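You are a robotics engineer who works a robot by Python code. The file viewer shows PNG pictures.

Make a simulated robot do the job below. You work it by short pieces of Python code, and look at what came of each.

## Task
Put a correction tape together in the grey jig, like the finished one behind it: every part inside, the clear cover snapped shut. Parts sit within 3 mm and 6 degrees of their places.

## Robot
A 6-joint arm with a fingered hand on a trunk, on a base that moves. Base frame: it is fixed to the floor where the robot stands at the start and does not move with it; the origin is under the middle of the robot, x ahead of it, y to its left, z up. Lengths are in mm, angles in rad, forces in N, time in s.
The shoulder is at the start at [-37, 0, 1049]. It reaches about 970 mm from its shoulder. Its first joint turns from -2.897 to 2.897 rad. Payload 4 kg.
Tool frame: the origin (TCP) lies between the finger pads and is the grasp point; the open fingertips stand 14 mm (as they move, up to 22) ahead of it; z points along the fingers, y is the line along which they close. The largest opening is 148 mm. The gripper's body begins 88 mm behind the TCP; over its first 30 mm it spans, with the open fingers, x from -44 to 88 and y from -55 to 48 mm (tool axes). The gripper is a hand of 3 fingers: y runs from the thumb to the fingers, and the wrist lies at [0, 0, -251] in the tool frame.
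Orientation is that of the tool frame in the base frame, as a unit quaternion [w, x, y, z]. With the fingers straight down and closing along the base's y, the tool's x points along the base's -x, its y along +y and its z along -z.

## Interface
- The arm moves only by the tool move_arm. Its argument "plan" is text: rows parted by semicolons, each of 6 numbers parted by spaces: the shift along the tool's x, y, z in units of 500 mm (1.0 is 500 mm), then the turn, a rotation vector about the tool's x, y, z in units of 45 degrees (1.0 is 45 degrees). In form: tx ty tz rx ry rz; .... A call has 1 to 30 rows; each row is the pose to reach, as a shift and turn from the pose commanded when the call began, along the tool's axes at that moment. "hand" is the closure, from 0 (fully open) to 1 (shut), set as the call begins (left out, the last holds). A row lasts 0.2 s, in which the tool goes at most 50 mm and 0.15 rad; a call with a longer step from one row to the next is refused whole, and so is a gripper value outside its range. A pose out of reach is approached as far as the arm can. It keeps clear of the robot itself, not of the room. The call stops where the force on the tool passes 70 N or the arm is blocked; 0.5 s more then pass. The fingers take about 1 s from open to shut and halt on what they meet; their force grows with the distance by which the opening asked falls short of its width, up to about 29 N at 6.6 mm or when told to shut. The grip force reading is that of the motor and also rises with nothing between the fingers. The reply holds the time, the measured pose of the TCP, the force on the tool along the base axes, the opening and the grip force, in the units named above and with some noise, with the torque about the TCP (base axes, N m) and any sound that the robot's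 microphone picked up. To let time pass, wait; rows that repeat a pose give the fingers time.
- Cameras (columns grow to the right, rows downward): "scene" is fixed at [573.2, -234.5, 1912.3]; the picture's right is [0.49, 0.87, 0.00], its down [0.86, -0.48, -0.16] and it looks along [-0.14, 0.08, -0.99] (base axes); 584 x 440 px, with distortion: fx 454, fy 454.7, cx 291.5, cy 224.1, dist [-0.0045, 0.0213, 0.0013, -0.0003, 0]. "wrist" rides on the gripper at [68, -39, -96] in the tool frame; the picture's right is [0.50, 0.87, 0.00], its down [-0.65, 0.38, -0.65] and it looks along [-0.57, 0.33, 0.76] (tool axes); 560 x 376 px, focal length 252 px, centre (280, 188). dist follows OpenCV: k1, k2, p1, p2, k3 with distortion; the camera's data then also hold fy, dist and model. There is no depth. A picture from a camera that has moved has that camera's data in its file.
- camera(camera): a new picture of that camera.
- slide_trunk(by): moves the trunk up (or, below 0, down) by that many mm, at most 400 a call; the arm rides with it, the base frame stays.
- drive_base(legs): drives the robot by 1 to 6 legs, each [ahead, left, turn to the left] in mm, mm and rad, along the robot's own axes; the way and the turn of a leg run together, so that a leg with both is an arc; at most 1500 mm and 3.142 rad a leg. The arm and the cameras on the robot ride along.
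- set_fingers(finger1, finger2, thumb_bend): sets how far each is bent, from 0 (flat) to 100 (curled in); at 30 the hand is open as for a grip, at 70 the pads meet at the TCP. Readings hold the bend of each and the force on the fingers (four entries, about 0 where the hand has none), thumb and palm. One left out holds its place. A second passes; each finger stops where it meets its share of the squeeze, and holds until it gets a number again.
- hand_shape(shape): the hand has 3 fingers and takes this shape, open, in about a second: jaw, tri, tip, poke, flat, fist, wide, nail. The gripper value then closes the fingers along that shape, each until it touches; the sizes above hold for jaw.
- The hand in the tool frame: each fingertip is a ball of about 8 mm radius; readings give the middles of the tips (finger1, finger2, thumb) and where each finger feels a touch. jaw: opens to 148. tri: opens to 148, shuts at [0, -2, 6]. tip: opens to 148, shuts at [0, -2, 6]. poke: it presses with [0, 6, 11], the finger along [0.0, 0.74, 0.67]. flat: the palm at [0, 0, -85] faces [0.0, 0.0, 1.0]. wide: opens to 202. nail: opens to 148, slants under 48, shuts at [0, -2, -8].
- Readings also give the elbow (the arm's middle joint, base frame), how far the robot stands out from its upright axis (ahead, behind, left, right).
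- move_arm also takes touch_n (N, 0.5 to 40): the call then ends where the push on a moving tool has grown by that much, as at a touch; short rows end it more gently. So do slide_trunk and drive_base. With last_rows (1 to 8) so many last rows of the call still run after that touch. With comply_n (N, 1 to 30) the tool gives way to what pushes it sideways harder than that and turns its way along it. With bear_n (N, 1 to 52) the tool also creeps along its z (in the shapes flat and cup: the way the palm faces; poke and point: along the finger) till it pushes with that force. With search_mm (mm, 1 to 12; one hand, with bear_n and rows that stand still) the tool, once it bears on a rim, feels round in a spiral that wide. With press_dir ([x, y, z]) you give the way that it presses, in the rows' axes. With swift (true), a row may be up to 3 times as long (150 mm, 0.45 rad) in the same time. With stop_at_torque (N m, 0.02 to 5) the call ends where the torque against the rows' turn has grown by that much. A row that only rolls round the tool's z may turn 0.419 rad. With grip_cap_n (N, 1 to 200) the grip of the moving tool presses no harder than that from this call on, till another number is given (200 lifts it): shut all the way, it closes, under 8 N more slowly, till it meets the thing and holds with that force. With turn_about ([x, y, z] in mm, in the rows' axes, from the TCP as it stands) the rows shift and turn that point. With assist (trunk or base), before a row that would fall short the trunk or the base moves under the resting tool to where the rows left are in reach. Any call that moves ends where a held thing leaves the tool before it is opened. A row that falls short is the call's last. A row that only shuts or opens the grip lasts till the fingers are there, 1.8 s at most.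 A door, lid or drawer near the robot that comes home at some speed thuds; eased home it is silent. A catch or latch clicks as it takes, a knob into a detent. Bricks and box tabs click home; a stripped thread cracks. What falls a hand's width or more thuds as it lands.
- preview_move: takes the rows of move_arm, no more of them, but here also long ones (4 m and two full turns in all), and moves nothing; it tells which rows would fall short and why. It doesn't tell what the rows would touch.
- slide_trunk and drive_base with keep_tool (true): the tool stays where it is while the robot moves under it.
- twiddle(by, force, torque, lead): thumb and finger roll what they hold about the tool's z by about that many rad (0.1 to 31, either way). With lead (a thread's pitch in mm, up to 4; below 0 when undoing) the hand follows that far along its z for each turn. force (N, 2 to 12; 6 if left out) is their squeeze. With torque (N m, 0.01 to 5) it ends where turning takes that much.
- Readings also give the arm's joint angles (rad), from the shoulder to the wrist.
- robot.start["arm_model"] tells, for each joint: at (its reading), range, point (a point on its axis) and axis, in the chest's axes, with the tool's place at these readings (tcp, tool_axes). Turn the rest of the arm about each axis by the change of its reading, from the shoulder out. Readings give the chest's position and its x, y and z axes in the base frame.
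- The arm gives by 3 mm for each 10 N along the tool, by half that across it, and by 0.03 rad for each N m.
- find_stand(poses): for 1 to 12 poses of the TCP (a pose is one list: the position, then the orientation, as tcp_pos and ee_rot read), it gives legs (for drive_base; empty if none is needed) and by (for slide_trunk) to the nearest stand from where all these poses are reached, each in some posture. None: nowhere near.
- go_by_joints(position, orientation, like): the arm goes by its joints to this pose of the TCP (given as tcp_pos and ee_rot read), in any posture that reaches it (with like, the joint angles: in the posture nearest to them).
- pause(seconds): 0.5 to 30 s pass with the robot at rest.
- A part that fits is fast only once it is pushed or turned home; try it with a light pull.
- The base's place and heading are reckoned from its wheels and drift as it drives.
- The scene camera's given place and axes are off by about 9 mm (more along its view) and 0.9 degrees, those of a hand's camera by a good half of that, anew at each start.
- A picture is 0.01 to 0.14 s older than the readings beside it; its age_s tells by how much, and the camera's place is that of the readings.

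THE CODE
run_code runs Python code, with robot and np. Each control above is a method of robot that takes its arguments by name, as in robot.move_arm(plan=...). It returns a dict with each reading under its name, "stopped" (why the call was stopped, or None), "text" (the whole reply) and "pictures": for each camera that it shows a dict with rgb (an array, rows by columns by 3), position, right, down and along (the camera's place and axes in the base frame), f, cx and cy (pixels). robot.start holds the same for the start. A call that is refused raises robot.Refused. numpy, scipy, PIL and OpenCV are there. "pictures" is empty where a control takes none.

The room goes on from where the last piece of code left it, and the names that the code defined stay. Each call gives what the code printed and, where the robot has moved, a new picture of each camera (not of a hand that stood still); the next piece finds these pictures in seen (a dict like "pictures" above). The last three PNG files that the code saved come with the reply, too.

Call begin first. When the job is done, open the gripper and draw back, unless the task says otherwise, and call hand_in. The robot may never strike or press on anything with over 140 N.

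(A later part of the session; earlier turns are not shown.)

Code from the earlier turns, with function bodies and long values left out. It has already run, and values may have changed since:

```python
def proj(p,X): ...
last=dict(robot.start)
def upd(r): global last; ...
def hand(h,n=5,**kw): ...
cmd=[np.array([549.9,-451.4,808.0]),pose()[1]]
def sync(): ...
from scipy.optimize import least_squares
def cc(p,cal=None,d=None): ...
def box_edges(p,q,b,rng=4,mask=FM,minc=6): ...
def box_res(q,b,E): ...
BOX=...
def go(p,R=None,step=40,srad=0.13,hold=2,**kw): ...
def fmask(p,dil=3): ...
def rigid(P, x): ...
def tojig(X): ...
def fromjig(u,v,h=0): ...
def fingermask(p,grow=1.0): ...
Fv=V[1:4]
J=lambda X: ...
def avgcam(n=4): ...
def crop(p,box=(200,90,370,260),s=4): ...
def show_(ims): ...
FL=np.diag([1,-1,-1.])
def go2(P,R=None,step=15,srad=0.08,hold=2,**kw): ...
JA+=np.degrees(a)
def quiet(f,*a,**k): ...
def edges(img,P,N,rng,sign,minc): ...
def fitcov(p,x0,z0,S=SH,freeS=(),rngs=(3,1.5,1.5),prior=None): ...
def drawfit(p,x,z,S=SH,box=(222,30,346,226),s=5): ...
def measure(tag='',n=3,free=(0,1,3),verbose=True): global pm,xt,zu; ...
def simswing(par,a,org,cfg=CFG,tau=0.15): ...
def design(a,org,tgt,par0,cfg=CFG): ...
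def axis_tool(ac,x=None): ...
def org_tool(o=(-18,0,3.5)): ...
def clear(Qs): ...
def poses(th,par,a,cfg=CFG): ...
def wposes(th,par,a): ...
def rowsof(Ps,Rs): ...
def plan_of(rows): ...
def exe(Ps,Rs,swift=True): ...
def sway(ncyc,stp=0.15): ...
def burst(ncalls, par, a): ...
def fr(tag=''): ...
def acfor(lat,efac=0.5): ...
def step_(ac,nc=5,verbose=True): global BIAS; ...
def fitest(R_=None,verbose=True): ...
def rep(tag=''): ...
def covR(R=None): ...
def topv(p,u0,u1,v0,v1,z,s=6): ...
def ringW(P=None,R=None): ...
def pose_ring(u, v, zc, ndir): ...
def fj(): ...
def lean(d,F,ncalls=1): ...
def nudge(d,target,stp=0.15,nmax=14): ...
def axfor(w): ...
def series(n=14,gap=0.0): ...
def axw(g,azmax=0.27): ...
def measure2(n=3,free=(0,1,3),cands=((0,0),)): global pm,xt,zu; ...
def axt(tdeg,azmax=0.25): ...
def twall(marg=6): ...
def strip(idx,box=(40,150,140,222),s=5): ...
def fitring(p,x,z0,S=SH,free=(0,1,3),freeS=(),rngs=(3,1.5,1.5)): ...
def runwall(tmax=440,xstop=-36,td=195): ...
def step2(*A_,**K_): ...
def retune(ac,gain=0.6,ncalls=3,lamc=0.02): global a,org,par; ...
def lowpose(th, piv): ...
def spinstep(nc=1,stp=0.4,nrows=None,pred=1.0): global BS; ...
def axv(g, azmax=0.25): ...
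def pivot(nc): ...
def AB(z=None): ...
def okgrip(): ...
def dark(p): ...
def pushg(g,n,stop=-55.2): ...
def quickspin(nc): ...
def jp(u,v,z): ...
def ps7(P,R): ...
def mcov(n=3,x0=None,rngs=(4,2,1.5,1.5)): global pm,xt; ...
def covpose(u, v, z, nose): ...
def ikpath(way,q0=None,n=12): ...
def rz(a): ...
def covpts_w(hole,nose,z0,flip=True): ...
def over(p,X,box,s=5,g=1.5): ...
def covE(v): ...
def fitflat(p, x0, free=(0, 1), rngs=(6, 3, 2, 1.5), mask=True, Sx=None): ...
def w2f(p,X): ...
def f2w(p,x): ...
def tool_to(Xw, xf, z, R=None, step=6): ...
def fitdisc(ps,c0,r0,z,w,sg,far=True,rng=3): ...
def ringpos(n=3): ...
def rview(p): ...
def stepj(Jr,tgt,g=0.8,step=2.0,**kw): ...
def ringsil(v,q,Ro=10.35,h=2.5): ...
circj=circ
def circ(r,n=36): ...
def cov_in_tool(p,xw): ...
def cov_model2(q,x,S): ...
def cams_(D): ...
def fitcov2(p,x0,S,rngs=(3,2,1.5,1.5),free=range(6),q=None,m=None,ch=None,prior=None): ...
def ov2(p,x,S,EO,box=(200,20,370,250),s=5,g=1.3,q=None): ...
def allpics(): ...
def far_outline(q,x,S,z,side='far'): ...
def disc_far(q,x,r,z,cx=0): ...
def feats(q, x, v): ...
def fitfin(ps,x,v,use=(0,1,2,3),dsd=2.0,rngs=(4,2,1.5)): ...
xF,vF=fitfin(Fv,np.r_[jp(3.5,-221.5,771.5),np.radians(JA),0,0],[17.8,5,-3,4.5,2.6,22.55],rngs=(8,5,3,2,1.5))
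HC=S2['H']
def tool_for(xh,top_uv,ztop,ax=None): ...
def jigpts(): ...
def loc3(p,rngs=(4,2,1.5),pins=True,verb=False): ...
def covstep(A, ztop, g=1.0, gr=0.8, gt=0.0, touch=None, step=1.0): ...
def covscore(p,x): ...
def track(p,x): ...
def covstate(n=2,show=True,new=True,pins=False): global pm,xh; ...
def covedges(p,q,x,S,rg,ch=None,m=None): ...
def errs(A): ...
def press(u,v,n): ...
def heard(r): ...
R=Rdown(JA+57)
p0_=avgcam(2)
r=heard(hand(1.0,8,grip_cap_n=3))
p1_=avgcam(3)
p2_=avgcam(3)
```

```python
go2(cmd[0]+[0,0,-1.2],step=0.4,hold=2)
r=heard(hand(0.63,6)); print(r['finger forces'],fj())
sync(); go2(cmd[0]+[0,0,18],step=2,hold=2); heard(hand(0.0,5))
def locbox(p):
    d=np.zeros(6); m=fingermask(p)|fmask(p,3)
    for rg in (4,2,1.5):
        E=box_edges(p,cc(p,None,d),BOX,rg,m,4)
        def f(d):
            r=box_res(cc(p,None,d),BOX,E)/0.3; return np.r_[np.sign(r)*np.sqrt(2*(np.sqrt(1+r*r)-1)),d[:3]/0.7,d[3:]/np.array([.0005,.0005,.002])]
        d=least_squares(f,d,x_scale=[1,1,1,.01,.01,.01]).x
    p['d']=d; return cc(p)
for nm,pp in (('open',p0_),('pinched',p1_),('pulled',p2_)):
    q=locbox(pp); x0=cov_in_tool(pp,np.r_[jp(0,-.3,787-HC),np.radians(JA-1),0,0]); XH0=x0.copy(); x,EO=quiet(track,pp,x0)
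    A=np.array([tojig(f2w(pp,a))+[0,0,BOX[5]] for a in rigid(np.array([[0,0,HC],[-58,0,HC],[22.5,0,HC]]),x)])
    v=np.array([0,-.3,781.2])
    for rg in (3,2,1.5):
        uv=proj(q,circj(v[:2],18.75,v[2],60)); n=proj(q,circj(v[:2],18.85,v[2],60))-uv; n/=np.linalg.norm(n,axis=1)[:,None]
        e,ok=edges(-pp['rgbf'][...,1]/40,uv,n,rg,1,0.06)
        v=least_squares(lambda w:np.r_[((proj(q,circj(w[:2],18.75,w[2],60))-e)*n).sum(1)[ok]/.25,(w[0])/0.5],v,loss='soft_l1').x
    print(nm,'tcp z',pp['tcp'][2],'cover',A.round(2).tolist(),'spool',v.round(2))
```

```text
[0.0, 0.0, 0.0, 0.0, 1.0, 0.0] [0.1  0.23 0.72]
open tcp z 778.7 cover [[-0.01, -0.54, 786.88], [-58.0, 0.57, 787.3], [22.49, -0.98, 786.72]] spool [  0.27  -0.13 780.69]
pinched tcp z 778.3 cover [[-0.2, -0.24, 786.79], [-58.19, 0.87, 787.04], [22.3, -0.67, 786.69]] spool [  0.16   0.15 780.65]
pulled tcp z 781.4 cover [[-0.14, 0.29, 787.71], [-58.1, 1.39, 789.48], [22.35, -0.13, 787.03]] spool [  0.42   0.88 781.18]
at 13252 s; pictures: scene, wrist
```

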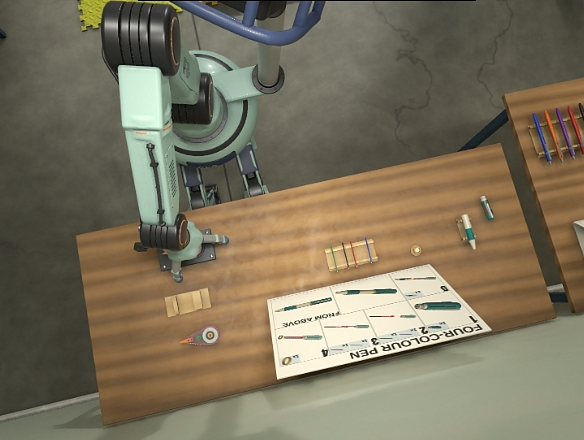

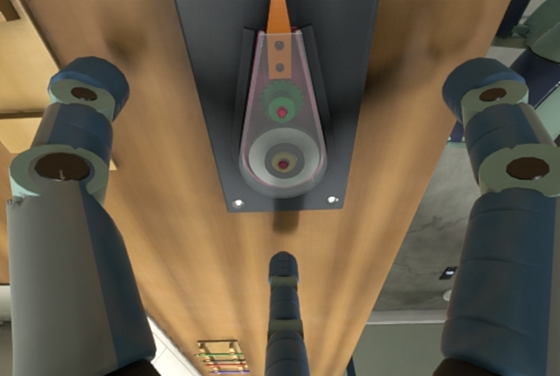

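```python
c=fromjig(-12,0); SV5=[]; sync()
go([c[0],c[1],815],125)
for y in (70,-20,-107):
    go([c[0],c[1],815],y); go([c[0],c[1],803],y); heard(upd(robot.pause(seconds=0.5))); p=avgcam(4); loc3(p,pins=False); SV5.append(p); go([c[0],c[1],815],y)
xJ,vJ=fitfin(SV5,np.r_[jp(.0,-.1,781.2),np.radians(JA-.5),0,0],[18.9,6,-4,4.7,2.4,22.45],dsd=0.3,rngs=(3,2,1.5))
print('finished:',vF.round(2))
f=J(xF[:3])
a=[np.clip(topv(cc(p),-80,30,-30,30,783.5,6)*1.3,0,255).astype(np.uint8) for p in (SV5[1],SV5[0],SV5[2])]
b=[np.clip(topv(cc(p),-77,33,-252,-192,f[2]+2.5,6)*1.3,0,255).astype(np.uint8) for p in Fv]
show_([np.vstack([x,y]) for x,y in zip(a,b)])
```

```text
[ -0.4   0.  780.6] -0.65 rspool,top,rim,pin,rpin,R [18.78  6.58 -2.82  5.42  2.35 22.38] [[48, 52, 29, 48], [48, 35, 16, 48], [48, 38, 20, 48]] [[-0.2, 0.0, -0.0], [-0.0, -0.0, -0.3], [0.2, -0.0, 0.3]] med 0.26
finished: [18.94  6.04 -4.08  4.8   2.39 22.45]
at 13268 s; pictures: scene, wrist, s4.png, s5.png
```

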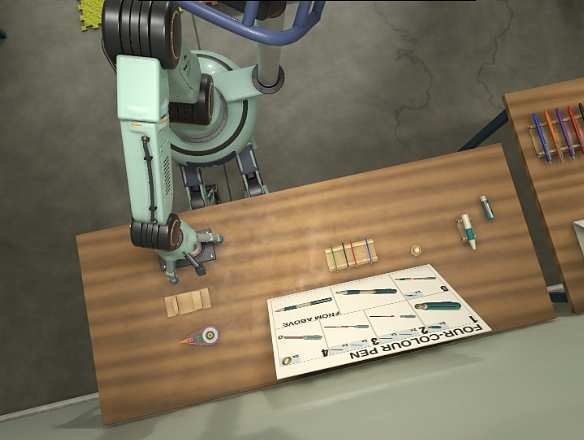

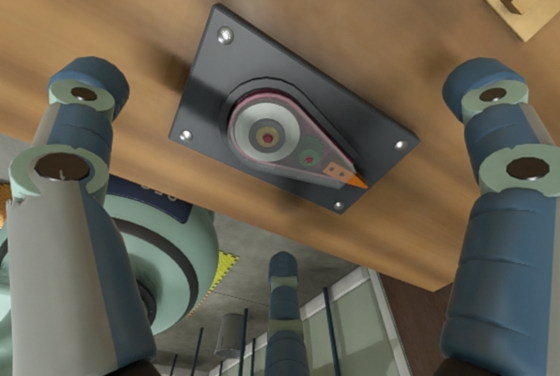

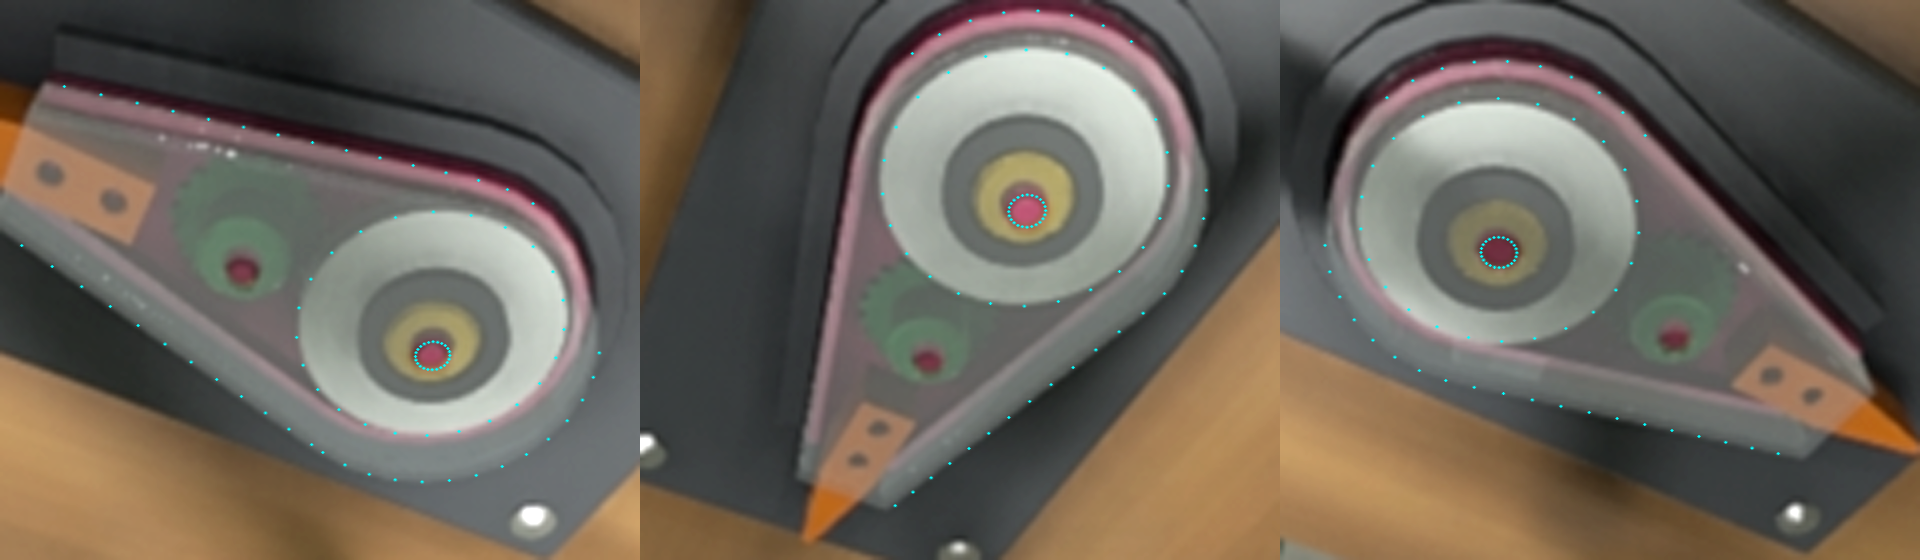

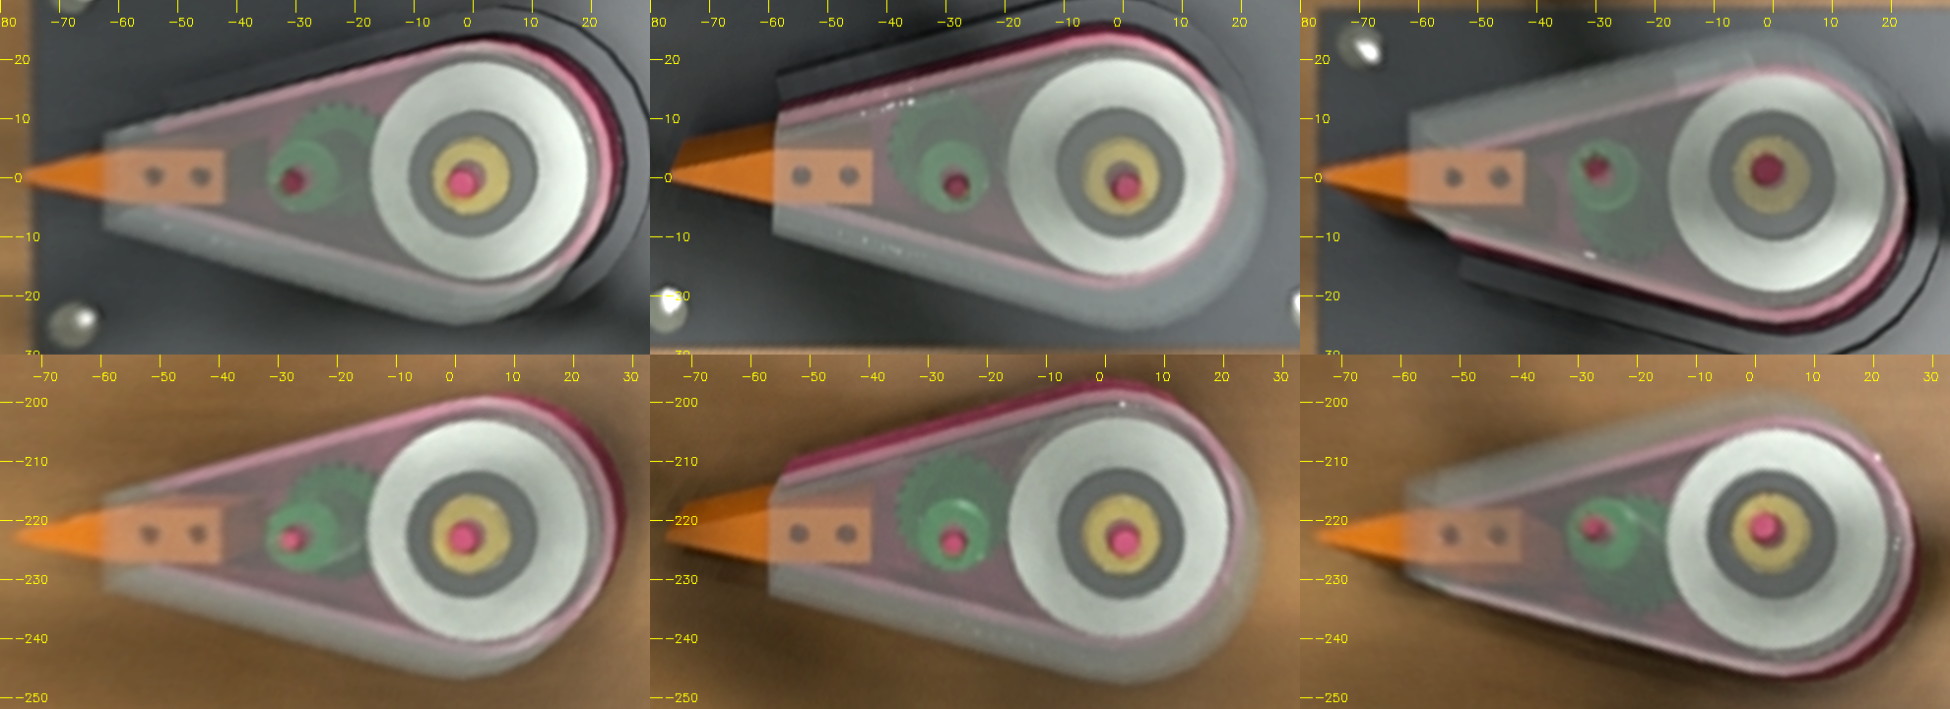

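```python
go([c[0],c[1],870],-60); heard(hand(0.0,5,grip_cap_n=200))
d=fromjig(90,40); go([d[0],d[1],930],-20)
r=heard(upd(robot.pause(seconds=3))); print(r['tcp_pos'],r['gripper_width'],r['mean force'],r['stops so far'] if 'stops so far' in r else r['text'][-80:])
ps=robot.camera(camera='scene')['pictures']['scene']; show_([crop(ps,(130,200,270,370),6)])
```

```text
[321.7, -287.3, 931.8] 146.6 [0.08, 0.19, 0.09] 1, the hardest at 78 N
at 13276 s; pictures: scene, wrist, s6.png
```

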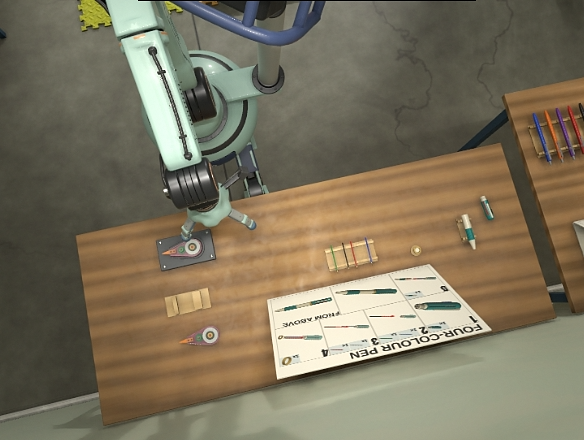

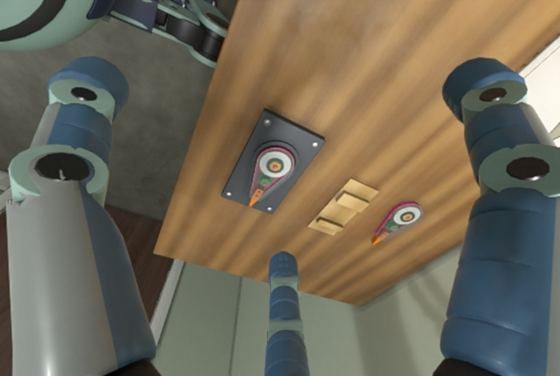

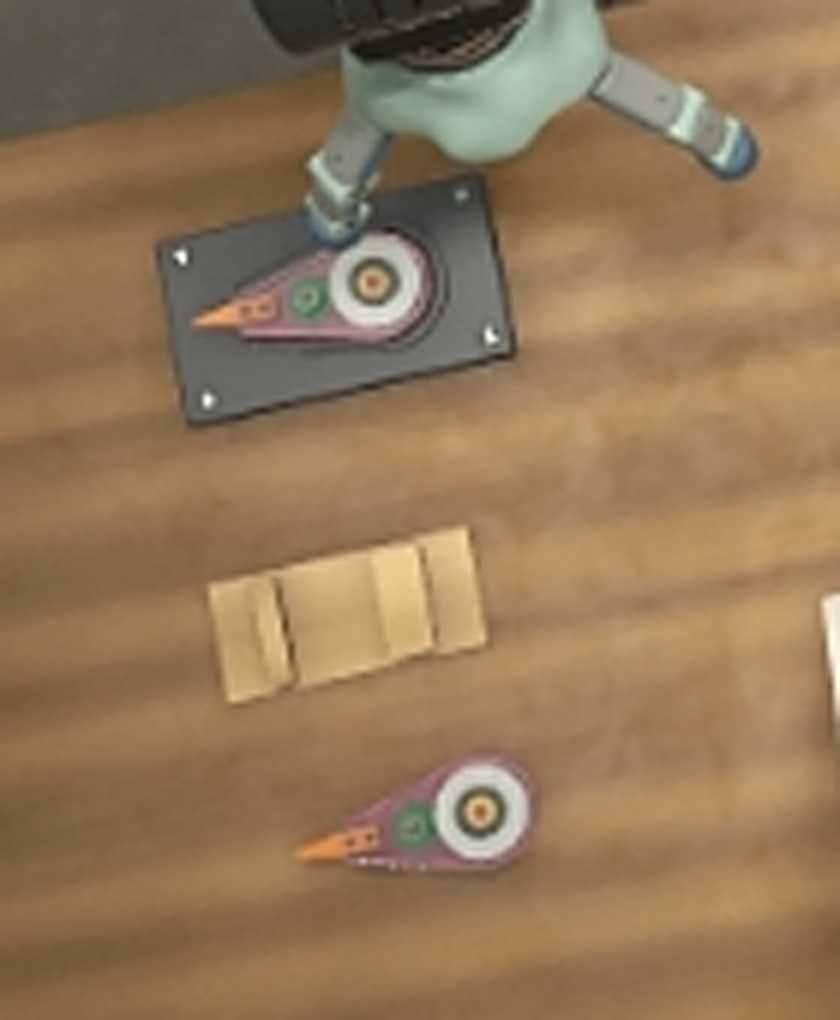

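Request:
hand_in()

```text
Handed in.
```

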